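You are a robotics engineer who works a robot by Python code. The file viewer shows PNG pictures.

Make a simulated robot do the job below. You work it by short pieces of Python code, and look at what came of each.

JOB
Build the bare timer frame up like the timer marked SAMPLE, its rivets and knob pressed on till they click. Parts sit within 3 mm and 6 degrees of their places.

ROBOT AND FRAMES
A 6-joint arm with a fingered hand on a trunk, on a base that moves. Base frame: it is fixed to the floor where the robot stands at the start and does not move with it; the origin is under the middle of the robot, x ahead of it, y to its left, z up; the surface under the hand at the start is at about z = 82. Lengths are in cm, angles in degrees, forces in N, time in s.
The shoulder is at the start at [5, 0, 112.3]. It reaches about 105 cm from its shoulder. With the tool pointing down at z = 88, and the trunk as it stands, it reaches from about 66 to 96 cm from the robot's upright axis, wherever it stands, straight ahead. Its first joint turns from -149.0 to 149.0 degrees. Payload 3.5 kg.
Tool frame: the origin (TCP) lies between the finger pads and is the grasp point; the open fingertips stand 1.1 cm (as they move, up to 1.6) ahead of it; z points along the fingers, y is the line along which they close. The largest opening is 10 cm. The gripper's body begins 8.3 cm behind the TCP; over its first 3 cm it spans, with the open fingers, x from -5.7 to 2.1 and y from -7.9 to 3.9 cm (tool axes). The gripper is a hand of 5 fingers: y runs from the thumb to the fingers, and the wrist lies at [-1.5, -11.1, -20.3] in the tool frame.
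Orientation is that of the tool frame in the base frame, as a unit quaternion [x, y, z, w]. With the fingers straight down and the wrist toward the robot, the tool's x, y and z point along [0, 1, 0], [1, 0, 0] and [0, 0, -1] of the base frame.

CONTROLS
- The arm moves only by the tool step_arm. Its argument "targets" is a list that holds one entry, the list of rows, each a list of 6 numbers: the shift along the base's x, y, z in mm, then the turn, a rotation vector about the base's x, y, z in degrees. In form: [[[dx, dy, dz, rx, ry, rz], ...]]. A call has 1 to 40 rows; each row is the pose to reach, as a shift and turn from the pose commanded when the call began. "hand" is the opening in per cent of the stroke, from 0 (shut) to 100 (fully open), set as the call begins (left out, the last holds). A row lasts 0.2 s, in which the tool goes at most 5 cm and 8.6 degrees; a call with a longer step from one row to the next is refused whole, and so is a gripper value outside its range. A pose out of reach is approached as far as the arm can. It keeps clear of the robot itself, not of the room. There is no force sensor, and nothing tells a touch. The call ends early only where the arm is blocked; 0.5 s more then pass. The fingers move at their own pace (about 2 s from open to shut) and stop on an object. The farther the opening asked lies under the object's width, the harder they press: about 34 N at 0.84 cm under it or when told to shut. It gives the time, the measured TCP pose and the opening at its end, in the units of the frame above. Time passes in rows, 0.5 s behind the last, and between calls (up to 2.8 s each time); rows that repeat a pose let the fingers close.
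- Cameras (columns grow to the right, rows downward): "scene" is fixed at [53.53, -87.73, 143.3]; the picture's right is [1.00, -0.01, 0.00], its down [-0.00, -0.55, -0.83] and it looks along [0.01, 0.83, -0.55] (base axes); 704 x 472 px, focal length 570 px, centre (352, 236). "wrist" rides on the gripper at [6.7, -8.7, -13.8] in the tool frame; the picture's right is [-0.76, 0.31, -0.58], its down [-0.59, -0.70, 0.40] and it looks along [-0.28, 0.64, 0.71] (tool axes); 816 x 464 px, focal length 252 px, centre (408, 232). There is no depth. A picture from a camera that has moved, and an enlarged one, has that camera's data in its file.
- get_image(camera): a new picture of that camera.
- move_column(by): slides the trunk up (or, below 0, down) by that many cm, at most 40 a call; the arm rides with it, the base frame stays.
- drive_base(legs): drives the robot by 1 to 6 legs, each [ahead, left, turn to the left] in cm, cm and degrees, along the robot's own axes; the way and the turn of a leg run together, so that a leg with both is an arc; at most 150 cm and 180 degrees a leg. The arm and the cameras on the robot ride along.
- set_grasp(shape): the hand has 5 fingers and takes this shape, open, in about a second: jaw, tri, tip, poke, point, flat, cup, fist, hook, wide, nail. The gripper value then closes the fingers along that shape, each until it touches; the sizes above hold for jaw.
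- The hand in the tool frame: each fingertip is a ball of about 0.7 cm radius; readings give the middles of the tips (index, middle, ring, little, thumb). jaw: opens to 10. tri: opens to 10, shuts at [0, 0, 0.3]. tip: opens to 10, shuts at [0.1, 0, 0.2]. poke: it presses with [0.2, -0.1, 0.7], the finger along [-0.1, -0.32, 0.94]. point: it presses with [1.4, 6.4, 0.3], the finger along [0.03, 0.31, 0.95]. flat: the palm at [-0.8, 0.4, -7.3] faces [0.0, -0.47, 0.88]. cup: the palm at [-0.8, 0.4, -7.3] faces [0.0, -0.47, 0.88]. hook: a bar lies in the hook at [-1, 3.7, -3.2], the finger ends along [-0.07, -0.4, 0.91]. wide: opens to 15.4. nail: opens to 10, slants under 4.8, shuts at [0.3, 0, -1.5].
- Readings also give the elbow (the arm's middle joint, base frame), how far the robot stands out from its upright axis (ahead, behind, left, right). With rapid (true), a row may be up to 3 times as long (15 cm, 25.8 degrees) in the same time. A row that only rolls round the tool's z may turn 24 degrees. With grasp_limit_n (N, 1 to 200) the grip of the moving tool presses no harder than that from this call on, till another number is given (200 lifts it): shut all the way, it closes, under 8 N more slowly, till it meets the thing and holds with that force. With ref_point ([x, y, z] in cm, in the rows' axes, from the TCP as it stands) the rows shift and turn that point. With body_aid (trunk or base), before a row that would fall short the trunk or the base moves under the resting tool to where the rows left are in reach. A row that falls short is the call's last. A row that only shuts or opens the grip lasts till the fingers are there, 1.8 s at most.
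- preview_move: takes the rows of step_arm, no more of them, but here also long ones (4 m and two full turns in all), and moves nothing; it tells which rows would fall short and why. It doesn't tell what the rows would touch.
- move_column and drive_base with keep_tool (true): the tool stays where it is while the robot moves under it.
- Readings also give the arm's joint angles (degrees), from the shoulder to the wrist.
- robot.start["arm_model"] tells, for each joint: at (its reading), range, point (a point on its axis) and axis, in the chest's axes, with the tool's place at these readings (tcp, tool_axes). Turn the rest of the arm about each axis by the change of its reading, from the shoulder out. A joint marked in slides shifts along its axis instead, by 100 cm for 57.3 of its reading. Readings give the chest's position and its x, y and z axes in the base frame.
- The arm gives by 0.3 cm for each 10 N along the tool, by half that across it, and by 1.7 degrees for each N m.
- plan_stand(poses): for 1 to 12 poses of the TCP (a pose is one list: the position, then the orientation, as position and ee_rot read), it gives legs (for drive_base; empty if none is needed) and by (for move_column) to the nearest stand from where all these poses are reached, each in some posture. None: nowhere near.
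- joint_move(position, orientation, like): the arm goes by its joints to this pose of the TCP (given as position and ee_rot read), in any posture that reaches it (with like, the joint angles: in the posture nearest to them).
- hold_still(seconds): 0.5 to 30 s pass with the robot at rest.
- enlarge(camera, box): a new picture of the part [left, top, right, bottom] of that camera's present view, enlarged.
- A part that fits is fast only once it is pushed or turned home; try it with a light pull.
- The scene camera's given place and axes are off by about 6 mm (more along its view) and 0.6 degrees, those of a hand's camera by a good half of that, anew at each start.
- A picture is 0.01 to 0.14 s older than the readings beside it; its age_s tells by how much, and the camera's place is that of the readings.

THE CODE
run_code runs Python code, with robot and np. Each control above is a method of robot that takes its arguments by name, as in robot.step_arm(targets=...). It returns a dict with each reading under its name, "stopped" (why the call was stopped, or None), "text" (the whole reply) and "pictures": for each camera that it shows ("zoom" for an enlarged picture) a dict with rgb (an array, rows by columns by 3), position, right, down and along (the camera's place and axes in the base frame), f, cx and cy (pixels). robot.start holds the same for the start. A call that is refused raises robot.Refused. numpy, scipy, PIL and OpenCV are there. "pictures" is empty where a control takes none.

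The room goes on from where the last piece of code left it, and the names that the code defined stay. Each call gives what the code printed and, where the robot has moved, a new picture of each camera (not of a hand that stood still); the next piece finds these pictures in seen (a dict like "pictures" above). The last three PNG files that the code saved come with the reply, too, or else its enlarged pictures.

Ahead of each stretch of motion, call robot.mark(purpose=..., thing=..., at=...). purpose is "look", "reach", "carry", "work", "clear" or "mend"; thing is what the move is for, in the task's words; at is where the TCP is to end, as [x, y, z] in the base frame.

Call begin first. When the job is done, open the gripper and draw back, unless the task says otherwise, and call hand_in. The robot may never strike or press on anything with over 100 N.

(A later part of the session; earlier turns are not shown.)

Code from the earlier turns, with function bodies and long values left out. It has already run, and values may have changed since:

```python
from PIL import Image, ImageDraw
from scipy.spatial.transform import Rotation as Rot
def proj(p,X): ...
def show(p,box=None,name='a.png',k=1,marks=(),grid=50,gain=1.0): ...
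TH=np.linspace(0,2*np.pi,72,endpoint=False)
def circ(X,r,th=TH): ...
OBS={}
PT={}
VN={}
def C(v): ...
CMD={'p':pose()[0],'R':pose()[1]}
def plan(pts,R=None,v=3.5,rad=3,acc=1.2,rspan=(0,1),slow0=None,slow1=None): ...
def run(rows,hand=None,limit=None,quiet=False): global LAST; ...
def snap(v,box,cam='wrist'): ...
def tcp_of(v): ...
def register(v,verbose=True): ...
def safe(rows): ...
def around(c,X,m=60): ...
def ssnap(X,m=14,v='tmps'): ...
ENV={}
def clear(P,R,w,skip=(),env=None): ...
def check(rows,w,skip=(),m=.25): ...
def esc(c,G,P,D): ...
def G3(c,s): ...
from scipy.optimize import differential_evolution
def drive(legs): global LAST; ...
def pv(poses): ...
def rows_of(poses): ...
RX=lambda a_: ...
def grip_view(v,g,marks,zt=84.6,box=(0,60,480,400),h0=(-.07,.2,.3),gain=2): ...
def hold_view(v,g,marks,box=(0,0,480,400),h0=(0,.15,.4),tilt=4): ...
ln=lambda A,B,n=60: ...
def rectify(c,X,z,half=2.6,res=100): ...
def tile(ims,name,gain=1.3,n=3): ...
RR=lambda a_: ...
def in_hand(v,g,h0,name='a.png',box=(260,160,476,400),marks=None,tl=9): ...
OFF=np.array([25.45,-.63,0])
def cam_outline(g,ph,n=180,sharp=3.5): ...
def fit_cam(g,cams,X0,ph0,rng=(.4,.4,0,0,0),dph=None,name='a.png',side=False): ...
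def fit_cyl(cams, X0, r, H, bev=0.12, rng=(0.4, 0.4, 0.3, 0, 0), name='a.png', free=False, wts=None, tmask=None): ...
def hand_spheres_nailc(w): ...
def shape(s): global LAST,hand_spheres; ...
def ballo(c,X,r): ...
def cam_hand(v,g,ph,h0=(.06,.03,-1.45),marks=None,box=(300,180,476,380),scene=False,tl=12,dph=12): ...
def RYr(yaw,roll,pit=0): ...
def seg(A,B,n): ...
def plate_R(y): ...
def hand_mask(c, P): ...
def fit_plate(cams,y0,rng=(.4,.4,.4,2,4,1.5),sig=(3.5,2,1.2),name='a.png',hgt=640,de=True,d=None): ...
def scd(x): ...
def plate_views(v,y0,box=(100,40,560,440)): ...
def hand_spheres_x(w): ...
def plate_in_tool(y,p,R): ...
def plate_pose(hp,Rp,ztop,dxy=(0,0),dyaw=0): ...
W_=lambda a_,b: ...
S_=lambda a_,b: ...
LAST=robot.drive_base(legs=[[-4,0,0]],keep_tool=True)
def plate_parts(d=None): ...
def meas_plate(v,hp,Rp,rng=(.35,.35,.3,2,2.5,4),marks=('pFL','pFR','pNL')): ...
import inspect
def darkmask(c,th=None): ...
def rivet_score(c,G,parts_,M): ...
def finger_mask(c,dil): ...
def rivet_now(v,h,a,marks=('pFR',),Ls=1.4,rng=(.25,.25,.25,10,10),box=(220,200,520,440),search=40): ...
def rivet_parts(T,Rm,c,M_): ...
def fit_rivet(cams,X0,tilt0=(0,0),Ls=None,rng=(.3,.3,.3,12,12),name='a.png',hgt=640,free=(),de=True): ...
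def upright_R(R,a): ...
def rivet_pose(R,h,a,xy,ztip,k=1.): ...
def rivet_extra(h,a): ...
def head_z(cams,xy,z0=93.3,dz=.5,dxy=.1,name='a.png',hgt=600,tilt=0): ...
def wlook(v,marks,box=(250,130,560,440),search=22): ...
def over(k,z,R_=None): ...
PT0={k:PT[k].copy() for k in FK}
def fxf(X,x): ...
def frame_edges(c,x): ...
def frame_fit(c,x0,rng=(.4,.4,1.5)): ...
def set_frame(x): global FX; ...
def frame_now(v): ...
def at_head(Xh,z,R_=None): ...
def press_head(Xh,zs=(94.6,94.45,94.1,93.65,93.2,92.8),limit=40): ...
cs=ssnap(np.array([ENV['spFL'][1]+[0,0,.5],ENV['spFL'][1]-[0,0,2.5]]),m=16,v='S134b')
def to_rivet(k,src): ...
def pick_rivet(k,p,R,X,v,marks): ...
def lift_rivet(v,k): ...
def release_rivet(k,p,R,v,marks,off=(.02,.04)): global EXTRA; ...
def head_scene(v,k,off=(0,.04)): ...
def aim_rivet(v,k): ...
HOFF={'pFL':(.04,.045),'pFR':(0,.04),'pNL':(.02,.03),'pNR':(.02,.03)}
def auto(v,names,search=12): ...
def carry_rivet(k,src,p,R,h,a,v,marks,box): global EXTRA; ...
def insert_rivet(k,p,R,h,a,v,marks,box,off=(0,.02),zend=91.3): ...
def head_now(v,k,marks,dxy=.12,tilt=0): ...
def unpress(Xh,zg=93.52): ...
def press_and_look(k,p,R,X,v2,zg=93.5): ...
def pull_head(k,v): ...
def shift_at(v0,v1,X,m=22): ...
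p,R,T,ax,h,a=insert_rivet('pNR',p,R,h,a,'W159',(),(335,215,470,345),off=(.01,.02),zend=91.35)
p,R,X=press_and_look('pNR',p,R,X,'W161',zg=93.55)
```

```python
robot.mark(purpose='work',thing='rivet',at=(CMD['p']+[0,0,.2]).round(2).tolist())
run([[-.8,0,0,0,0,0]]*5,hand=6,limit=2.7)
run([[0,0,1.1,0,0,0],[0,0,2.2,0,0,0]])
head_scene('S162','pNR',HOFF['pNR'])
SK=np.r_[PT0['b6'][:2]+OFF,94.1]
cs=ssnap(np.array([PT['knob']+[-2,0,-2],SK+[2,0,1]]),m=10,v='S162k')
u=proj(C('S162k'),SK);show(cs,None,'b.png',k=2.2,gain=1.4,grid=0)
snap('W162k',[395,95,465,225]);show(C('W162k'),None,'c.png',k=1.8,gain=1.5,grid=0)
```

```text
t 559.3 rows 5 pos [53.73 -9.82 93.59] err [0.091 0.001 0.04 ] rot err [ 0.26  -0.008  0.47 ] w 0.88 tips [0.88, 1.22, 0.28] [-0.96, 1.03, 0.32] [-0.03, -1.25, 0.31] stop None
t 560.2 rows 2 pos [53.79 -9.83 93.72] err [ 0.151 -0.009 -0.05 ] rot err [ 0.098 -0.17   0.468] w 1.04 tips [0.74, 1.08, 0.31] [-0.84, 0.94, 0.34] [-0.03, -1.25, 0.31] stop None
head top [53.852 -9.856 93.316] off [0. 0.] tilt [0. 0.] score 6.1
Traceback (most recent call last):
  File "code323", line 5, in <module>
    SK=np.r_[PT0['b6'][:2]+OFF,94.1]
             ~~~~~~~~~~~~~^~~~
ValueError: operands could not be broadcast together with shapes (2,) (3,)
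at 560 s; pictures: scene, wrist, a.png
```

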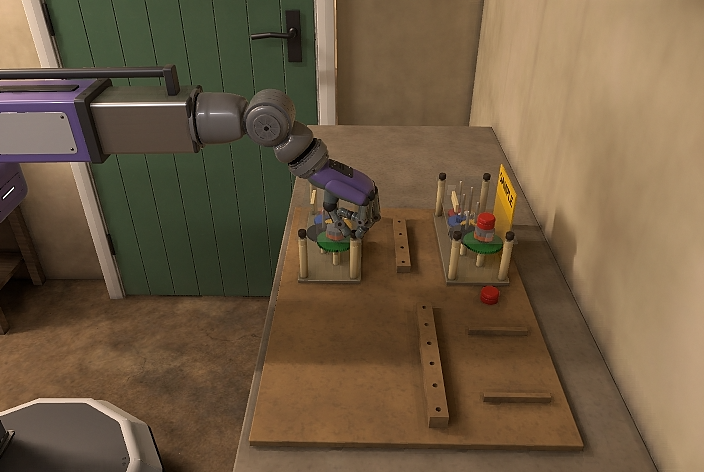

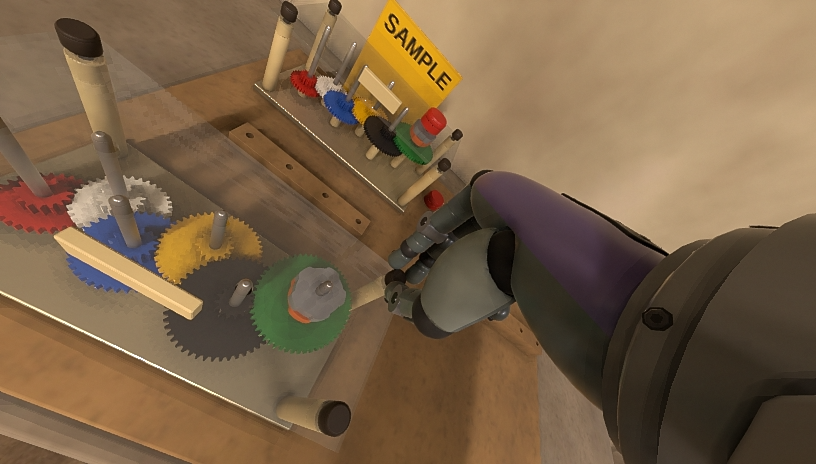

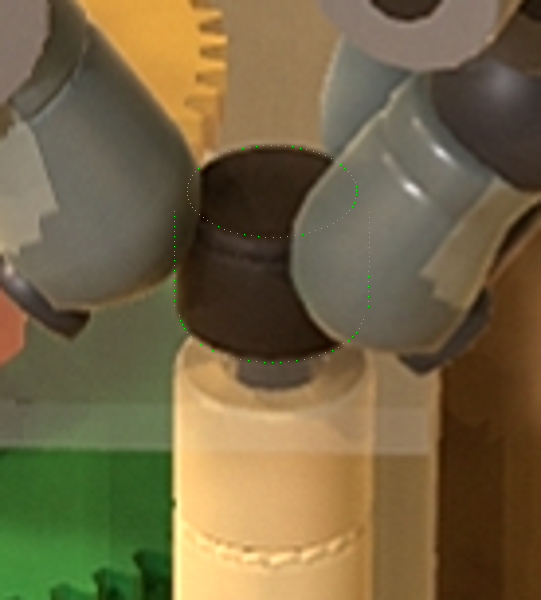

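```python
ENV['rNR']=('c',np.r_[PT['pNR'][:2],93.35],.7,92.2)
SK=np.r_[PT0['b6'][:2]+OFF[:2],94.1]
cs=ssnap(np.array([PT['knob']+[-2,0,-2],SK+[2,0,1]]),m=10,v='S162k')
show(cs,None,'a.png',k=2.0,gain=1.4,grid=0)
ims=[]
for v in('W95','W72'):
    c=C(v)
    for X_ in(SK-[0,0,1],PT['knob']-[0,0,.8]):
        u=proj(c,X_)
        if 30<u[0]<c['rgb'].shape[1]-30 and 30<u[1]<c['rgb'].shape[0]-30:
            s=c['f']/np.linalg.norm(c['position']-X_);ims.append(show(c,np.r_[u-3.2*s,u+3.2*s],None,k=500/(6.4*s),gain=1.3,grid=0))
I=Image.new('RGB',(500*max(1,len(ims)),500))
for i,m in enumerate(ims): I.paste(m,(500*i,0))
I.save('b.png')
print(LAST['robot x, y, heading'],LAST['chest position'],LAST['trunk travel left (down, up)'],LAST['stands out'])
for yaw in(0,10,20,-15,-30):
    for pit in(0,-8):
        R_=RYr(yaw,0,pit);P=np.r_[PT['knob'][:2],84.6];W=P+R_@[-1.5,-11.1,-20.3]
        print(yaw,pit,clear(P,R_,4.2,skip=('knob','board','table')),'dist',np.linalg.norm(W-[-17.9,-10.1,112.3]).round(1))
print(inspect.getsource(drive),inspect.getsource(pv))
```

```text
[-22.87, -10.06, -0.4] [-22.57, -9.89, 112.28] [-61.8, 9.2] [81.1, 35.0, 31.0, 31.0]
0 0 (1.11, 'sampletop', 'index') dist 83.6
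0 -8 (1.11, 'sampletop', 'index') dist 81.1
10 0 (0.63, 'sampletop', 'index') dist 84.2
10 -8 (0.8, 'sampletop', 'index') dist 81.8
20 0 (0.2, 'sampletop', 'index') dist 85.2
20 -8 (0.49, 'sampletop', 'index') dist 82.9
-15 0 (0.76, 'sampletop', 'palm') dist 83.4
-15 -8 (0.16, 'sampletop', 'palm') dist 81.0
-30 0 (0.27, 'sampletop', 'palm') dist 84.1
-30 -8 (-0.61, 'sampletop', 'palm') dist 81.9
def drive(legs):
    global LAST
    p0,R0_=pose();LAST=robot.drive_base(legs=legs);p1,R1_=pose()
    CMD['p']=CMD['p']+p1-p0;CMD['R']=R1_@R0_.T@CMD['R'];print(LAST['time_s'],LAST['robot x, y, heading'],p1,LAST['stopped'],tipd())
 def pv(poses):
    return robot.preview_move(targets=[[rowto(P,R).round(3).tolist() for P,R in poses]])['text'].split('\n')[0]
at 560 s; pictures: a.png, b.png
```

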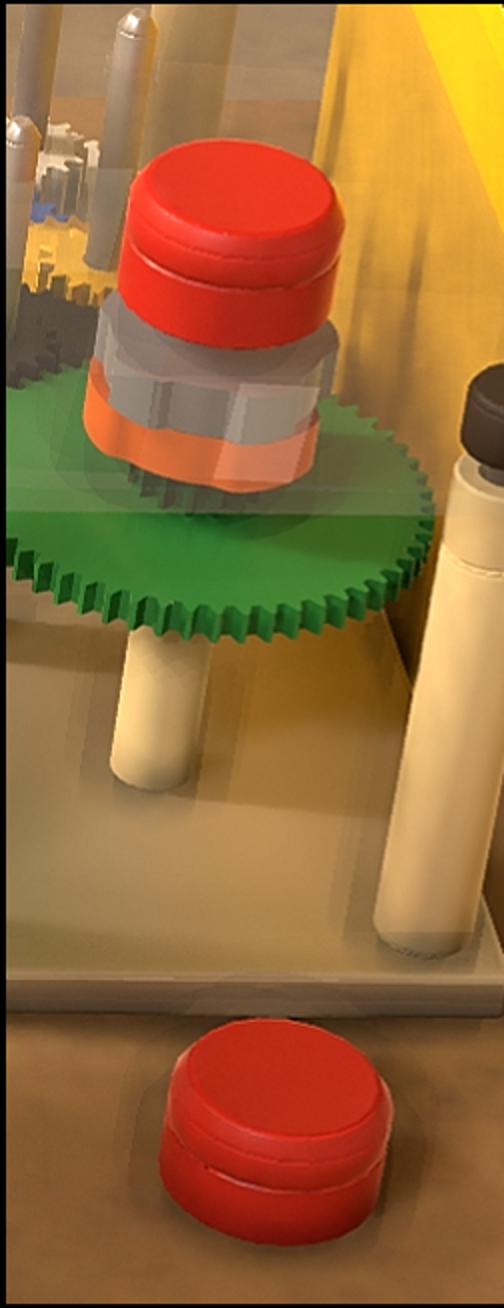

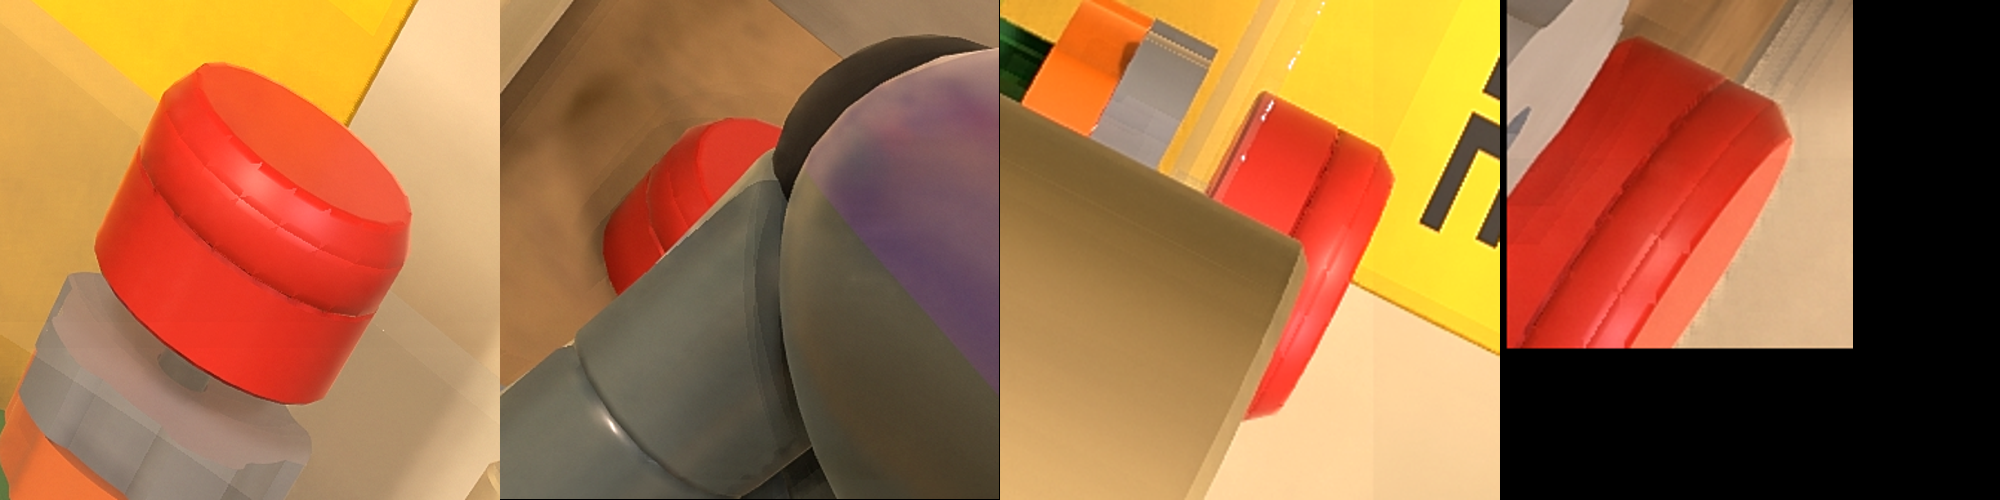

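```python
EXTRA=None;DISC=None
Pu=np.r_[CMD['p'][:2]+[1.5,-1],96.5];robot.mark(purpose='clear',thing='rivet',at=Pu.round(1).tolist())
rows=np.array([[0,0,0,0,0,0],[0,0,4,0,0,0],[3,-2,14,0,0,0],[10,-7,23,0,0,0],[15,-10,27,0,0,0.]]);check(rows[2:],4.2,skip=('rNR','plate'),m=.3);safe(rows);run(rows,hand=42,limit=12)
RK=RYr(0,0,-2.5);HK=np.array([-.03,.1,-.25])
Pg=PT['knob']-RK@HK;robot.mark(purpose='reach',thing='knob',at=Pg.round(1).tolist())
drive([[4.5,0,0]])
Ph=Pg+[0,0,2.7]
rows=plan([[CMD['p'][0]+6,-16.0,96.5],[Ph[0]-1,Ph[1]-.9,94.5],Ph+[0,-.3,2],Ph],RK,v=3.5,rad=4)
check(rows,4.2,m=.6);safe(rows);run(rows)
```

```text
clearance (1.91, 'pNR', 'thumb', [53.6, -9.8, 93.8])
t 562.8 rows 5 pos [ 55.18 -10.88  96.43] err [ 0.041 -0.059 -0.04 ] rot err [ 0.103 -0.012  0.224] w 4.17 tips [0.87, 2.8, 0.4] [-0.83, 2.74, 0.43] [-0.01, -2.89, 0.28] stop None
564.0 [-18.11, -9.69, -0.1] [ 59.8  -10.78  96.5 ] None 5.758897463924844
clearance (1.14, 'sampletop', 'index', [76.2, -15.1, 87.4])
t 566.4 rows 10 pos [ 76.02 -15.21  87.28] err [-0.135 -0.132 -0.139] rot err [-0.092 -0.336  0.484] w 4.13 tips [0.87, 2.8, 0.4] [-0.83, 2.74, 0.43] [-0.01, -2.89, 0.28] stop None
at 566 s; pictures: scene, wrist
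```

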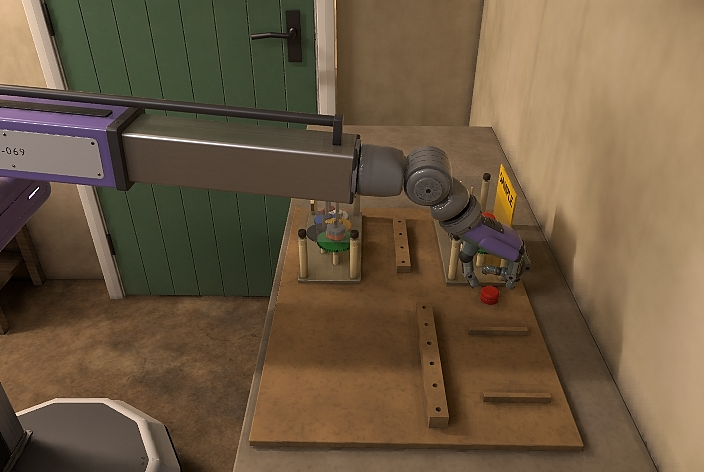

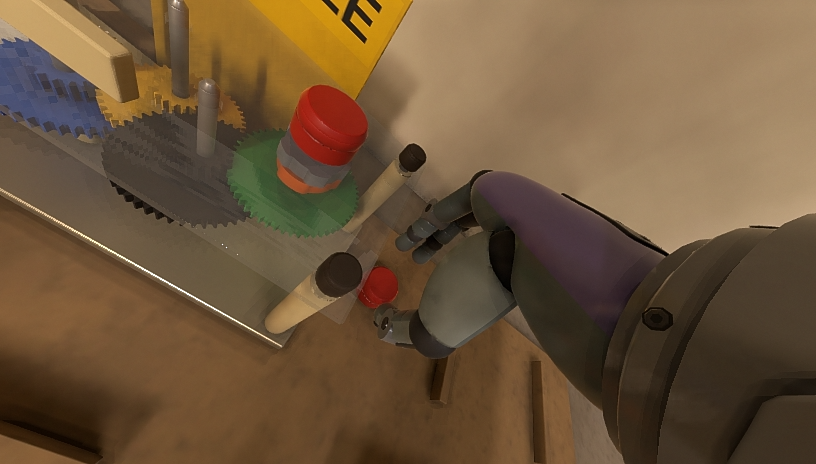

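```python
snap('W163',[270,70,440,320]);VN.pop('W163',None);p,R=tcp_of('W163')
cs=ssnap(np.array([PT['knob']+[-2,0,-2],PT['knob']+[2,0,0]]),m=10,v='S163')
yk=fit_cyl([C('W163'),cs],PT['knob'],1.5,1.75,bev=.22,rng=(.4,.4,.2,0,0),name='a.png',free=True);print('in tool',R.T@(yk[:3]-p))
ys=fit_cyl([C('W163'),C('S162k')],SK,1.5,1.75,bev=.22,rng=(.4,.4,.3,0,0),name='b.png',free=True)
```

```text
top [ 76.268 -15.089  84.995] tilt [ 0. -0.] [1.492 1.749 0.201]
in tool [0.113 0.094 2.349]
top [76.2   -6.585 94.105] tilt [-0. -0.] [1.489 1.713 0.172]
at 566 s; pictures: a.png, b.png
```

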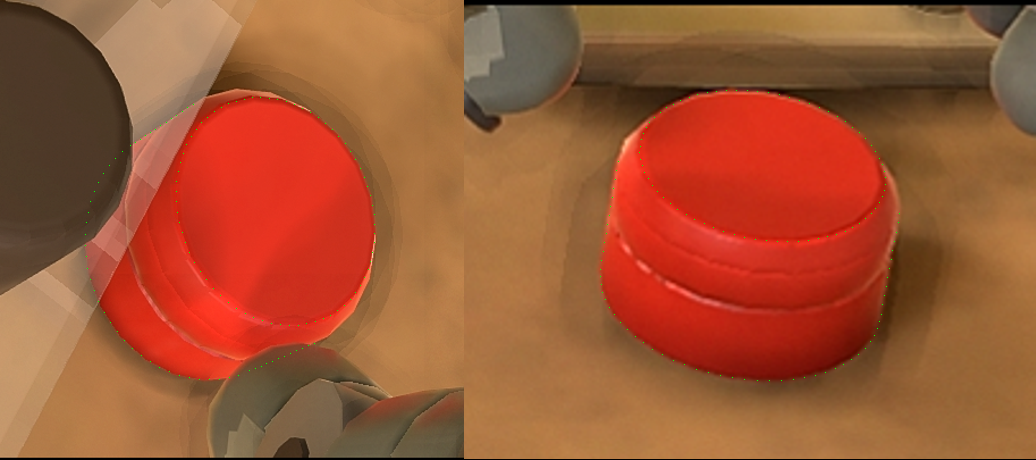

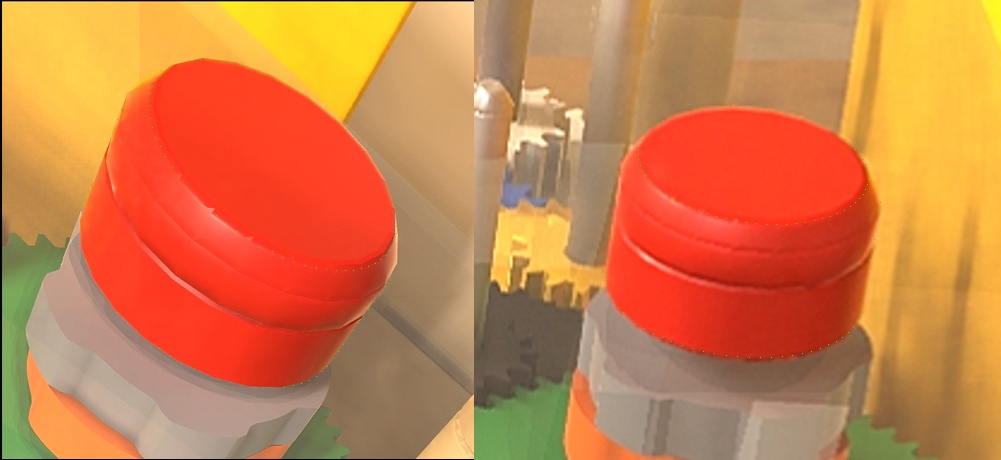

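```python
CMD['p'],CMD['R']=p.copy(),R.copy();HK=np.array([-.03,.12,-.3])
Pg=yk[:3]-RK@HK;robot.mark(purpose='reach',thing='knob',at=Pg.round(2).tolist())
rows=plan([Pg+[0,0,1.3],Pg],RK,v=1.0,slow1=(.4,.4));check(rows,4.2,skip=('knob','board','table'),m=.6);safe(rows);run(rows,quiet=True)
run(np.zeros((2,6)),hand=20,limit=12)
robot.mark(purpose='carry',thing='knob',at=np.r_[PT['b6'][:2],93.8].round(1).tolist())
run([[0,0,1.5,0,0,0],[0,-.5,5,0,0,0],[0,-2,11,0,0,0]])
def knob_now(v,h,a=None,marks=(),box=(330,210,470,350),rng=(.3,.3,.3,6,6)):
    snap(v,list(box));VN.pop(v,None)
    for k in [k for k in OBS if k[0]==v]: del OBS[k]
    if marks: auto(v,list(marks),search=22);register(v)
    p,R=tcp_of(v);X=p+R@h;cs=ssnap(np.array([X+[-2,0,-2.5],X+[2,0,0]]),m=10,v='S'+v[1:])
    y=fit_cyl([C(v),cs],X,1.492,1.75,bev=.2,rng=rng,name='a.png');ax=Rot.from_rotvec(np.radians([y[3],y[4],0])).as_matrix()[:,2]
    h=R.T@(y[:3]-p);a=R.T@ax;print('in tool',h,a);return p,R,y[:3],ax,h,a
p,R,T,ax,h,a=knob_now('W164',HK)
```

```text
clearance (1.06, 'sampletop', 'index', [76.1, -15.1, 85.7])
t 568.9 rows 2 pos [ 76.24 -15.24  84.71] err [ 0.078 -0.181  0.02 ] rot err [0.162 0.555 0.004] w 2.41 tips [0.97, 1.92, 0.47] [-0.84, 1.67, 0.29] [-0.02, -1.91, 0.21] stop None
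t 570.0 rows 3 pos [ 76.03 -15.33  85.68] err [-0.132 -0.071 -0.11 ] rot err [0.162 0.555 0.004] w 2.45 tips [0.97, 1.92, 0.47] [-0.84, 1.67, 0.29] [0.03, -2.01, 0.23] stop None
top [ 76.184 -15.098  86.088] tilt [-2.742  1.027] 
in tool [ 0.179  0.144 -0.344] [ 0.051  0.052 -0.997]
at 570 s; pictures: scene, wrist, a.png
```

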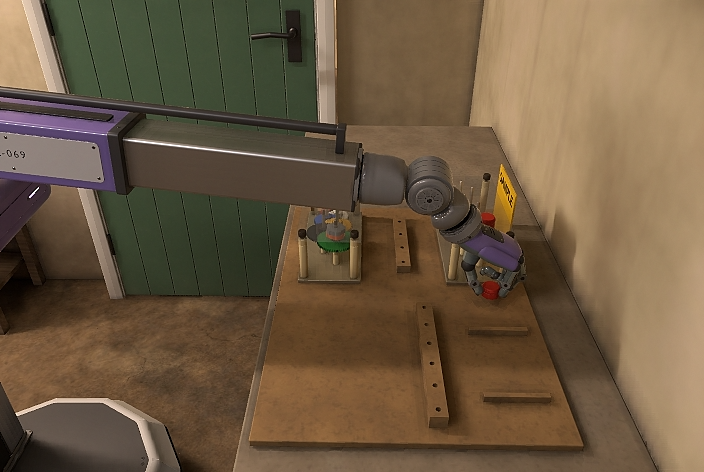

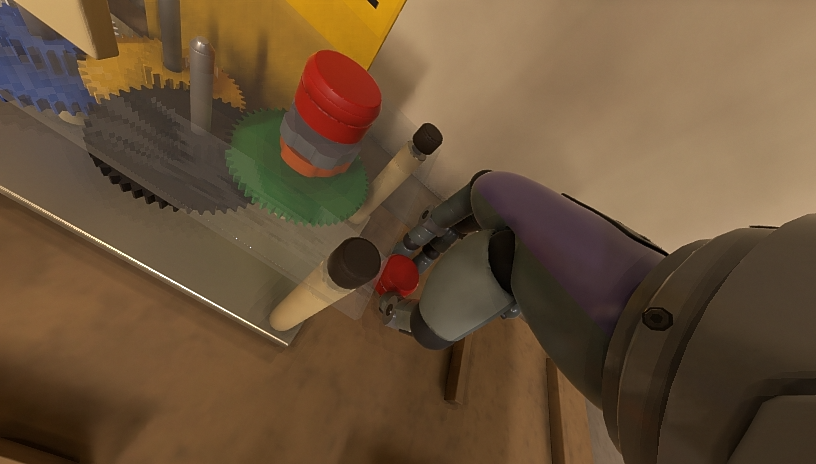

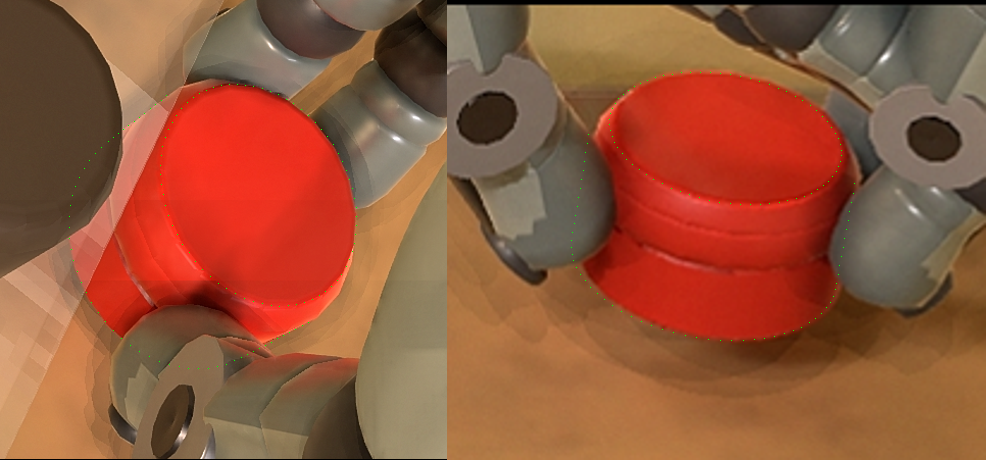

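```python
Tp=np.r_[PT['b6'][:2],93.07];cs=ssnap(np.array([Tp+[0,0,.5],Tp-[0,0,2]]),m=12,v='S164p')
def pin_parts(T_,c):
    d=(c['position']-T_)[:2];d/=np.linalg.norm(d);n=np.r_[-d[1],d[0],0];zz=np.linspace(-1.3,-.4,25);P=[];D=[]
    for s in(1,-1): P.append(T_+s*.3*n+np.c_[0*zz,0*zz,zz]);D.append(np.tile([0,0,1.],(25,1)))
    P.append(circ(T_,.13)[::3]);D.append(np.c_[-np.sin(TH),np.cos(TH),0*TH][::3]);return np.vstack(P),np.vstack(D)
cams=[around(c_,np.array([Tp+[0,0,.6],Tp-[0,0,1.6]]),50) for c_ in(C('W158'),cs)];Gs=[G3(c_,1.1) for c_ in cams]
r=differential_evolution(lambda x:-sum(esc(c_,G,*pin_parts(Tp+x,c_)).mean() for c_,G in zip(cams,Gs)),[(-.2,.2),(-.2,.2),(-.1,.1)],seed=1,tol=1e-4);P6=Tp+r.x;print(P6,r.x)
ims=[show(c_,None,None,k=640/c_['rgb'].shape[0],gain=1.5,grid=0,marks=[proj(c_,pin_parts(P6,c_)[0])]) for c_ in cams]
I=Image.new('RGB',(sum(i.width for i in ims),640));I.paste(ims[0],(0,0));I.paste(ims[1],(ims[0].width,0));I.save('a.png')
```

```text
[50.735 -5.935 93.097] [-0.009 -0.015  0.027]
at 570 s; pictures: a.png
```

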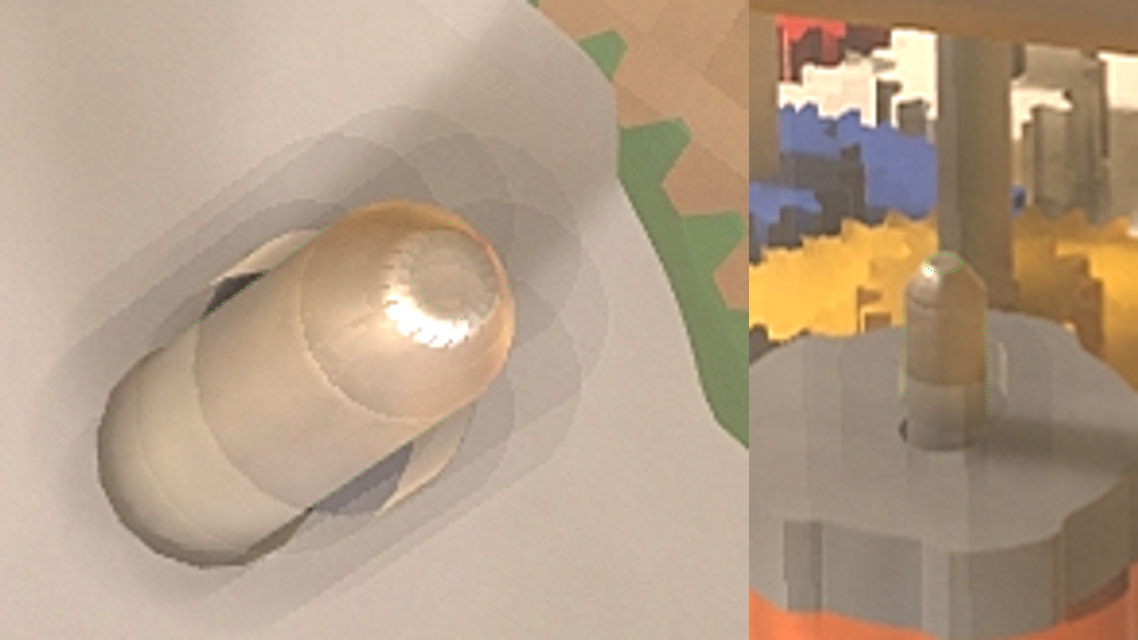

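```python
def knob_pose(R,h,a,xy,zbot,k=1.):
    Rn=upright_R(R,a)
    if k!=1: Rn=Rot.from_rotvec(Rot.from_matrix(Rn@R.T).as_rotvec()*k).as_matrix()@R
    return np.r_[xy[:2],zbot]-Rn@(h-a*1.75),Rn
DISC=(h,1.5,1.75);ENV.pop('knob',None)
Pt,Rt=knob_pose(CMD['R'],h,a,P6,93.4,.7);P0=CMD['p']
rows=plan([[P0[0]-.3,P0[1]-1.2,89],[P0[0]-3,-17.5,96.3],[62,-14,96.8],Pt+[1.2,-.8,1.7],Pt+[0,0,.8],Pt],Rt,v=3.0,rad=4,acc=.9,rspan=(.4,.9),slow1=(1,.6))
check(rows,2.9,skip=('board','table'),m=.25);safe(rows);run(rows)
p,R,T,ax,h,a=knob_now('W165',h,marks=(),box=(250,150,500,464))
print('bottom off',T-ax*1.75-P6)
show(C('W165'),None,'b.png',k=.7,gain=1.3,grid=0)
```

```text
clearance (0.39, 'pin6', 'part', [50.6, -6.1, 94.8])
t 574.0 rows 17 pos [50.56 -6.1  94.79] err [-0.053 -0.025 -0.003] rot err [ 0.393  0.099 -0.106] w 2.37 tips [0.81, 1.86, 0.44] [-0.81, 1.78, 0.31] [0.0, -1.93, 0.19] stop None
top [50.66  -5.774 95.032] tilt [-1.791 -1.878] 
in tool [ 0.206  0.09  -0.323] [ 0.076  0.012 -0.997]
bottom off [-0.017  0.107  0.186]
at 574 s; pictures: scene, wrist, a.png, b.png
```

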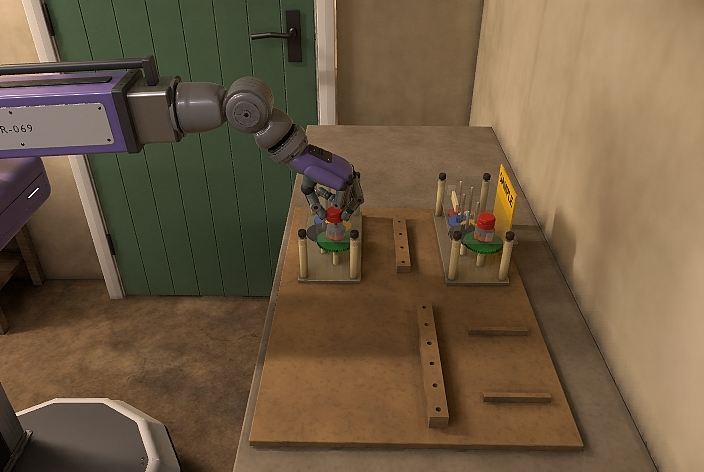

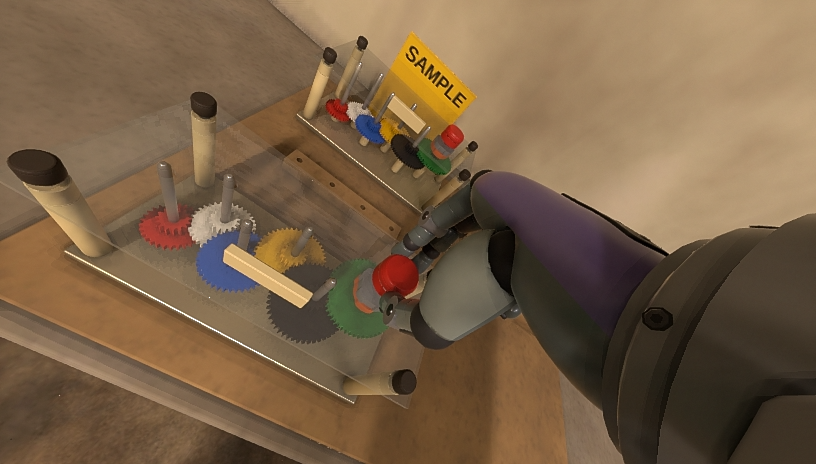

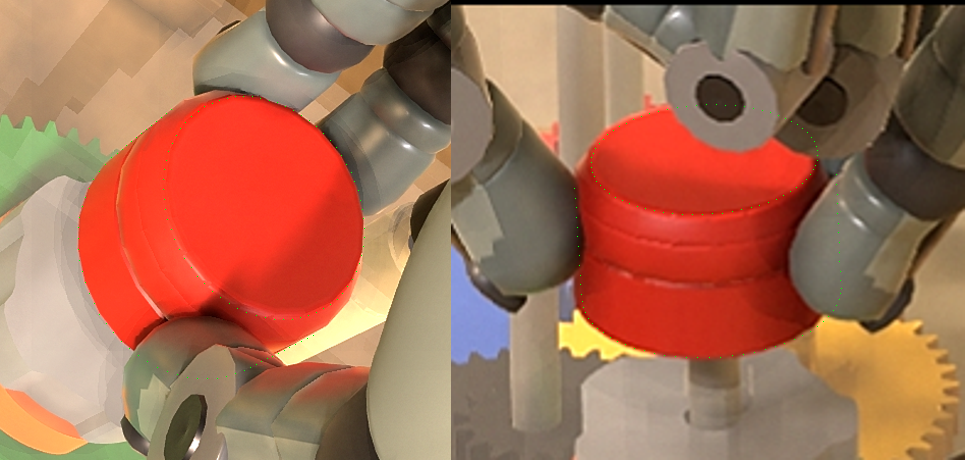

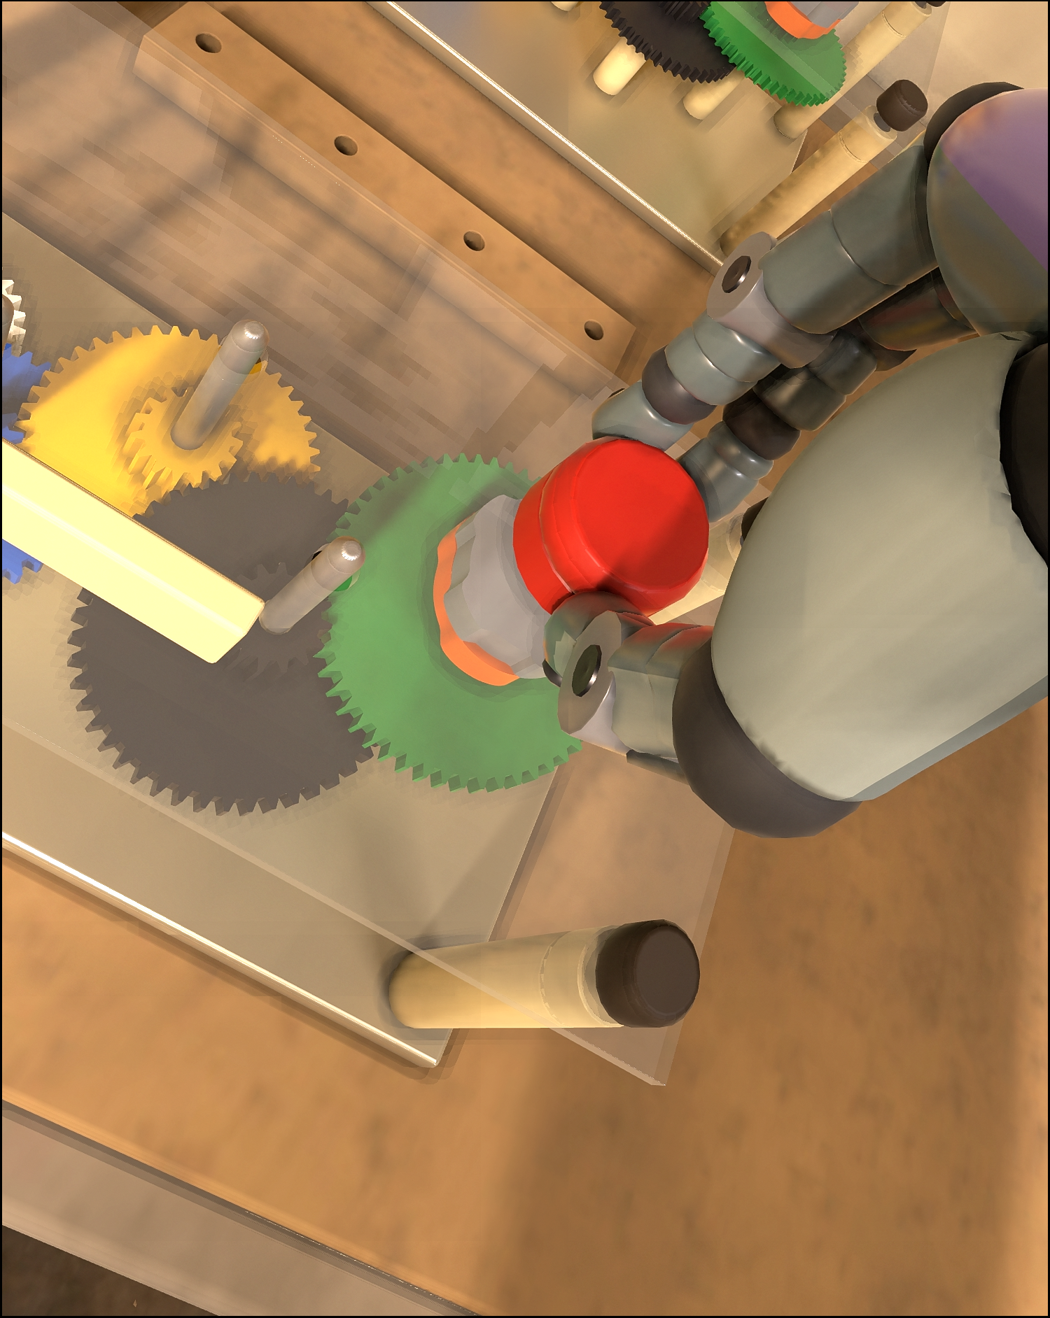

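```python
def fit_pin(cams,Tp,rng=(.2,.2,.1)):
    cams=[around(c_,np.array([Tp+[0,0,.6],Tp-[0,0,1.6]]),50) for c_ in cams];Gs=[G3(c_,1.1) for c_ in cams]
    r=differential_evolution(lambda x:-sum(esc(c_,G,*pin_parts(Tp+x,c_)).mean() for c_,G in zip(cams,Gs)),[(-r_-1e-6,r_+1e-6) for r_ in rng],seed=1,tol=1e-4);return Tp+r.x
c=C('W165')
for k in('b4','b5'):
    Tp=np.r_[PT[k][:2],93.09];PT['t'+k]=Tp
    if k=='b5': PT['t'+k]=fit_pin([C('S125b'),C('S151f')],Tp,(.12,0,0))
    Xw=fit_pin([c],PT['t'+k],(.3,.3,0));OBS['W165','t'+k]=proj(c,Xw);print(k,PT['t'+k]-Tp,Xw-PT['t'+k])
PT['rNL']=np.r_[PT['pNL'][:2]+HOFF['pNL'],93.32];Xw=head_z([c],PT['rNL'],z0=93.32,dz=.001,dxy=.25,name='b.png');OBS['W165','rNL']=proj(c,Xw)
register('W165');p,R=tcp_of('W165');c=C('W165')
y=fit_cyl([c,C('S165')],T,1.492,1.75,bev=.2,rng=(.3,.3,.3,5,5),name='a.png');ax=Rot.from_rotvec(np.radians([y[3],y[4],0])).as_matrix()[:,2];T=y[:3]
h=R.T@(T-p);a=R.T@ax;print(h,a,'bottom off',T-ax*1.75-P6)
mk=[proj(c,pin_parts(PT['t'+k],c)[0]) for k in('b4','b5')]+[proj(c,circ(PT['rNL'],.59))]
show(c,[250,400,1100,1550],'c.png',k=1.1,gain=1.3,grid=0,marks=mk)
```

```text
b4 [0. 0. 0.] [-0.028  0.116 -0.   ]
b5 [0.013 0.    0.   ] [-0.008  0.151 -0.   ]
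head top [45.285 -9.422 93.321] off [0.026 0.142] tilt [-0.  0.] score 11.3
W165 VN [ 0.009 -0.016 -0.058 -0.024 -0.12   0.053] res {'tb4': 1.1, 'tb5': 1.8, 'rNL': 1.4} tcp [50.558 -6.092 94.75 ] tcp-cmd [-0.055 -0.017 -0.042] rot [ 0.537  0.247 -0.242]
top [50.672 -5.901 95.101] tilt [-1.461  0.808] 
[ 0.207  0.129 -0.337] [ 0.07   0.059 -0.996] bottom off [-0.087 -0.011  0.254]
at 574 s; pictures: b.png, a.png, c.png
```

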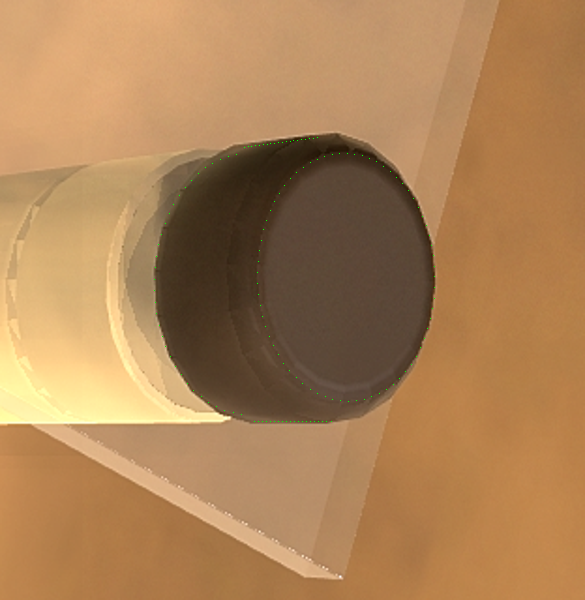

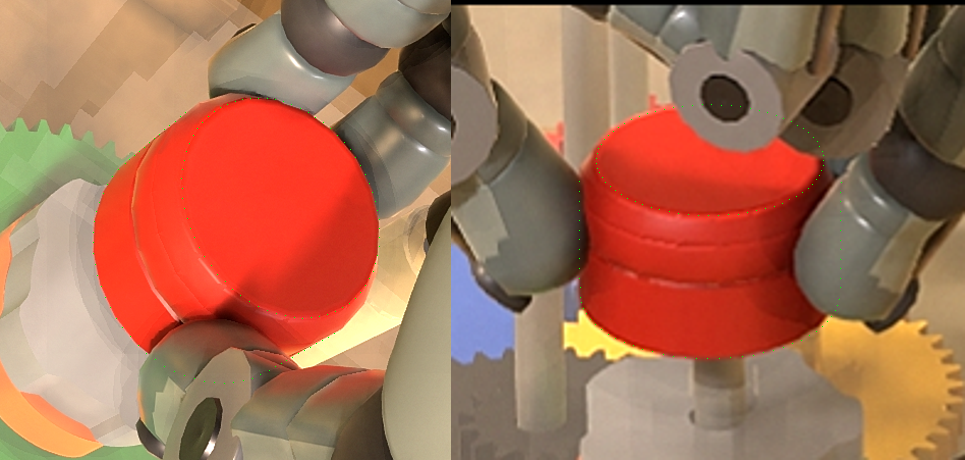

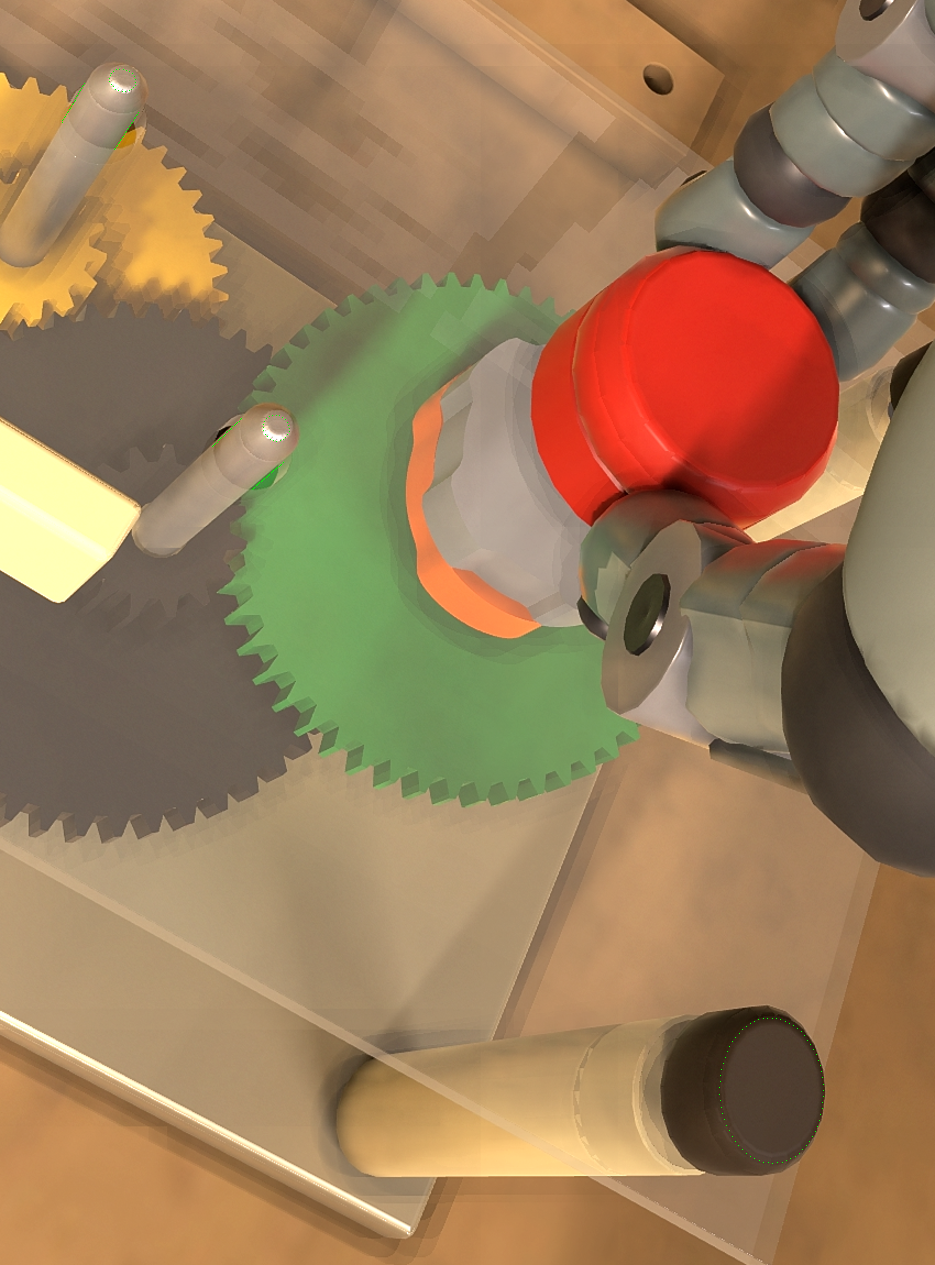

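```python
CMD['p'],CMD['R']=p.copy(),R.copy()
rows=rows_of([knob_pose(R,h,a,P6[:2]+[-.01,0],z,.8) for z in(93.25,93.02,92.78,92.56)]);print(rows[0],rows[-1]);safe(rows);run(rows)
def knob_scene(v,name='b.png',z0=94.2,free_xy=.0):
    X=np.r_[P6[:2],z0];cs=ssnap(np.array([X+[-2,0,-2.5],X+[2,0,0]]),m=10,v=v)
    return fit_cyl([cs],X,1.492,1.75,bev=.2,rng=(.2,free_xy,.7,0,0),name=name)
p,R,T,ax,h,a=knob_now('W166',h);print('bottom off',T-ax*1.75-P6);knob_scene('S166b',z0=94.3)
```

```text
[ 0.617 -0.174 -1.062  1.169 -0.646 -0.   ] [ 0.617 -0.174 -7.962  1.169 -0.646 -0.   ]
t 575.1 rows 4 pos [50.63 -6.1  93.87] err [ 0.011  0.009 -0.084] rot err [-0.424  0.085  0.226] w 2.29 tips [0.92, 1.83, 0.42] [-0.8, 1.75, 0.28] [0.02, -1.91, 0.26] stop None
top [50.748 -5.883 94.377] tilt [-1.386  0.903] 
in tool [ 0.24   0.197 -0.285] [ 0.082  0.071 -0.994]
bottom off [-0.014  0.01  -0.47 ]
top [50.745 -5.935 94.41 ] tilt [0. 0.]
at 575 s; pictures: scene, wrist, a.png, b.png
```

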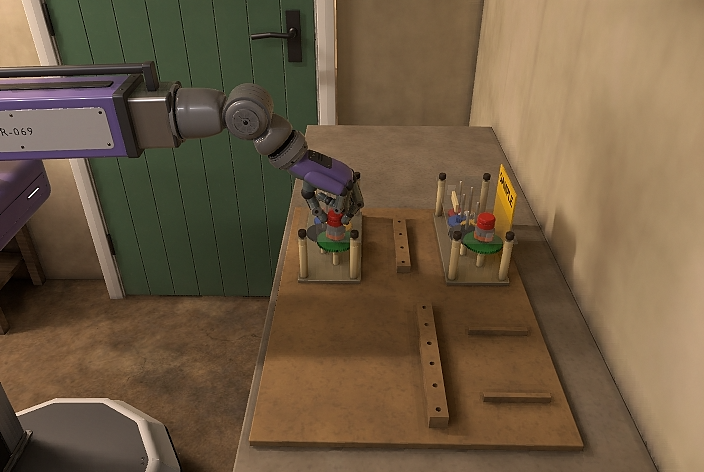

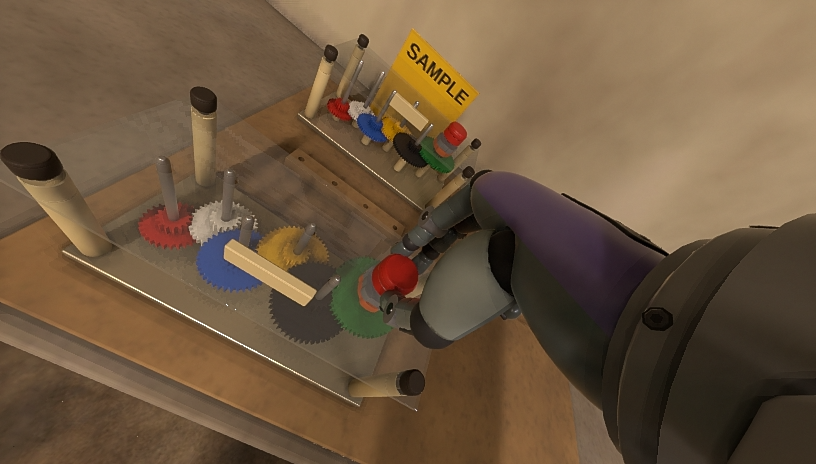

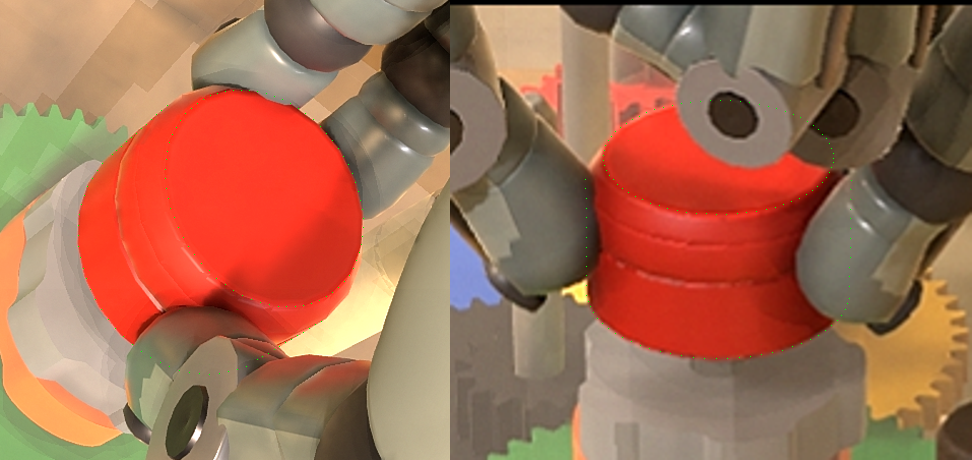

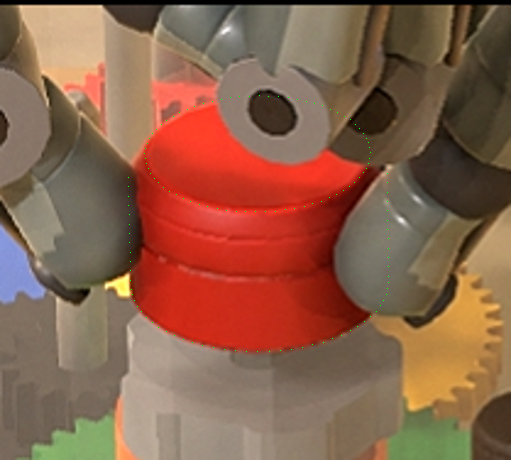

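```python
robot.mark(purpose='work',thing='knob',at=(CMD['p']-[0,0,.3]).round(2).tolist())
run([[0,0,-1.5,0,0,0],[0,0,-3.5,0,0,0],[0,0,-6,0,0,0],[0,0,-9,0,0,0]],limit=18)
p,R,T,ax,h,a=knob_now('W167',h,rng=(.3,.3,.45,5,5));knob_scene('S167b',z0=94.2)
fit_cyl([C('S162k')],np.r_[PT0['b6'][:2]+OFF[:2],94.1],1.492,1.75,bev=.2,rng=(.2,0,.4,0,0),name='c.png')
```

```text
t 576.4 rows 4 pos [50.59 -6.22 93.49] err [-0.029 -0.111  0.436] rot err [-0.178 -0.315  0.058] w 2.28 tips [0.92, 1.83, 0.42] [-0.77, 1.64, 0.3] [0.08, -1.88, 0.15] stop None
top [50.735 -5.967 94.118] tilt [-0.932  0.868] 
in tool [ 0.305  0.198 -0.541] [ 0.077  0.074 -0.994]
top [50.785 -5.935 94.116] tilt [ 0. -0.] 
top [76.198 -6.574 94.102] tilt [-0.  0.]
at 576 s; pictures: scene, wrist, a.png, b.png, c.png
```

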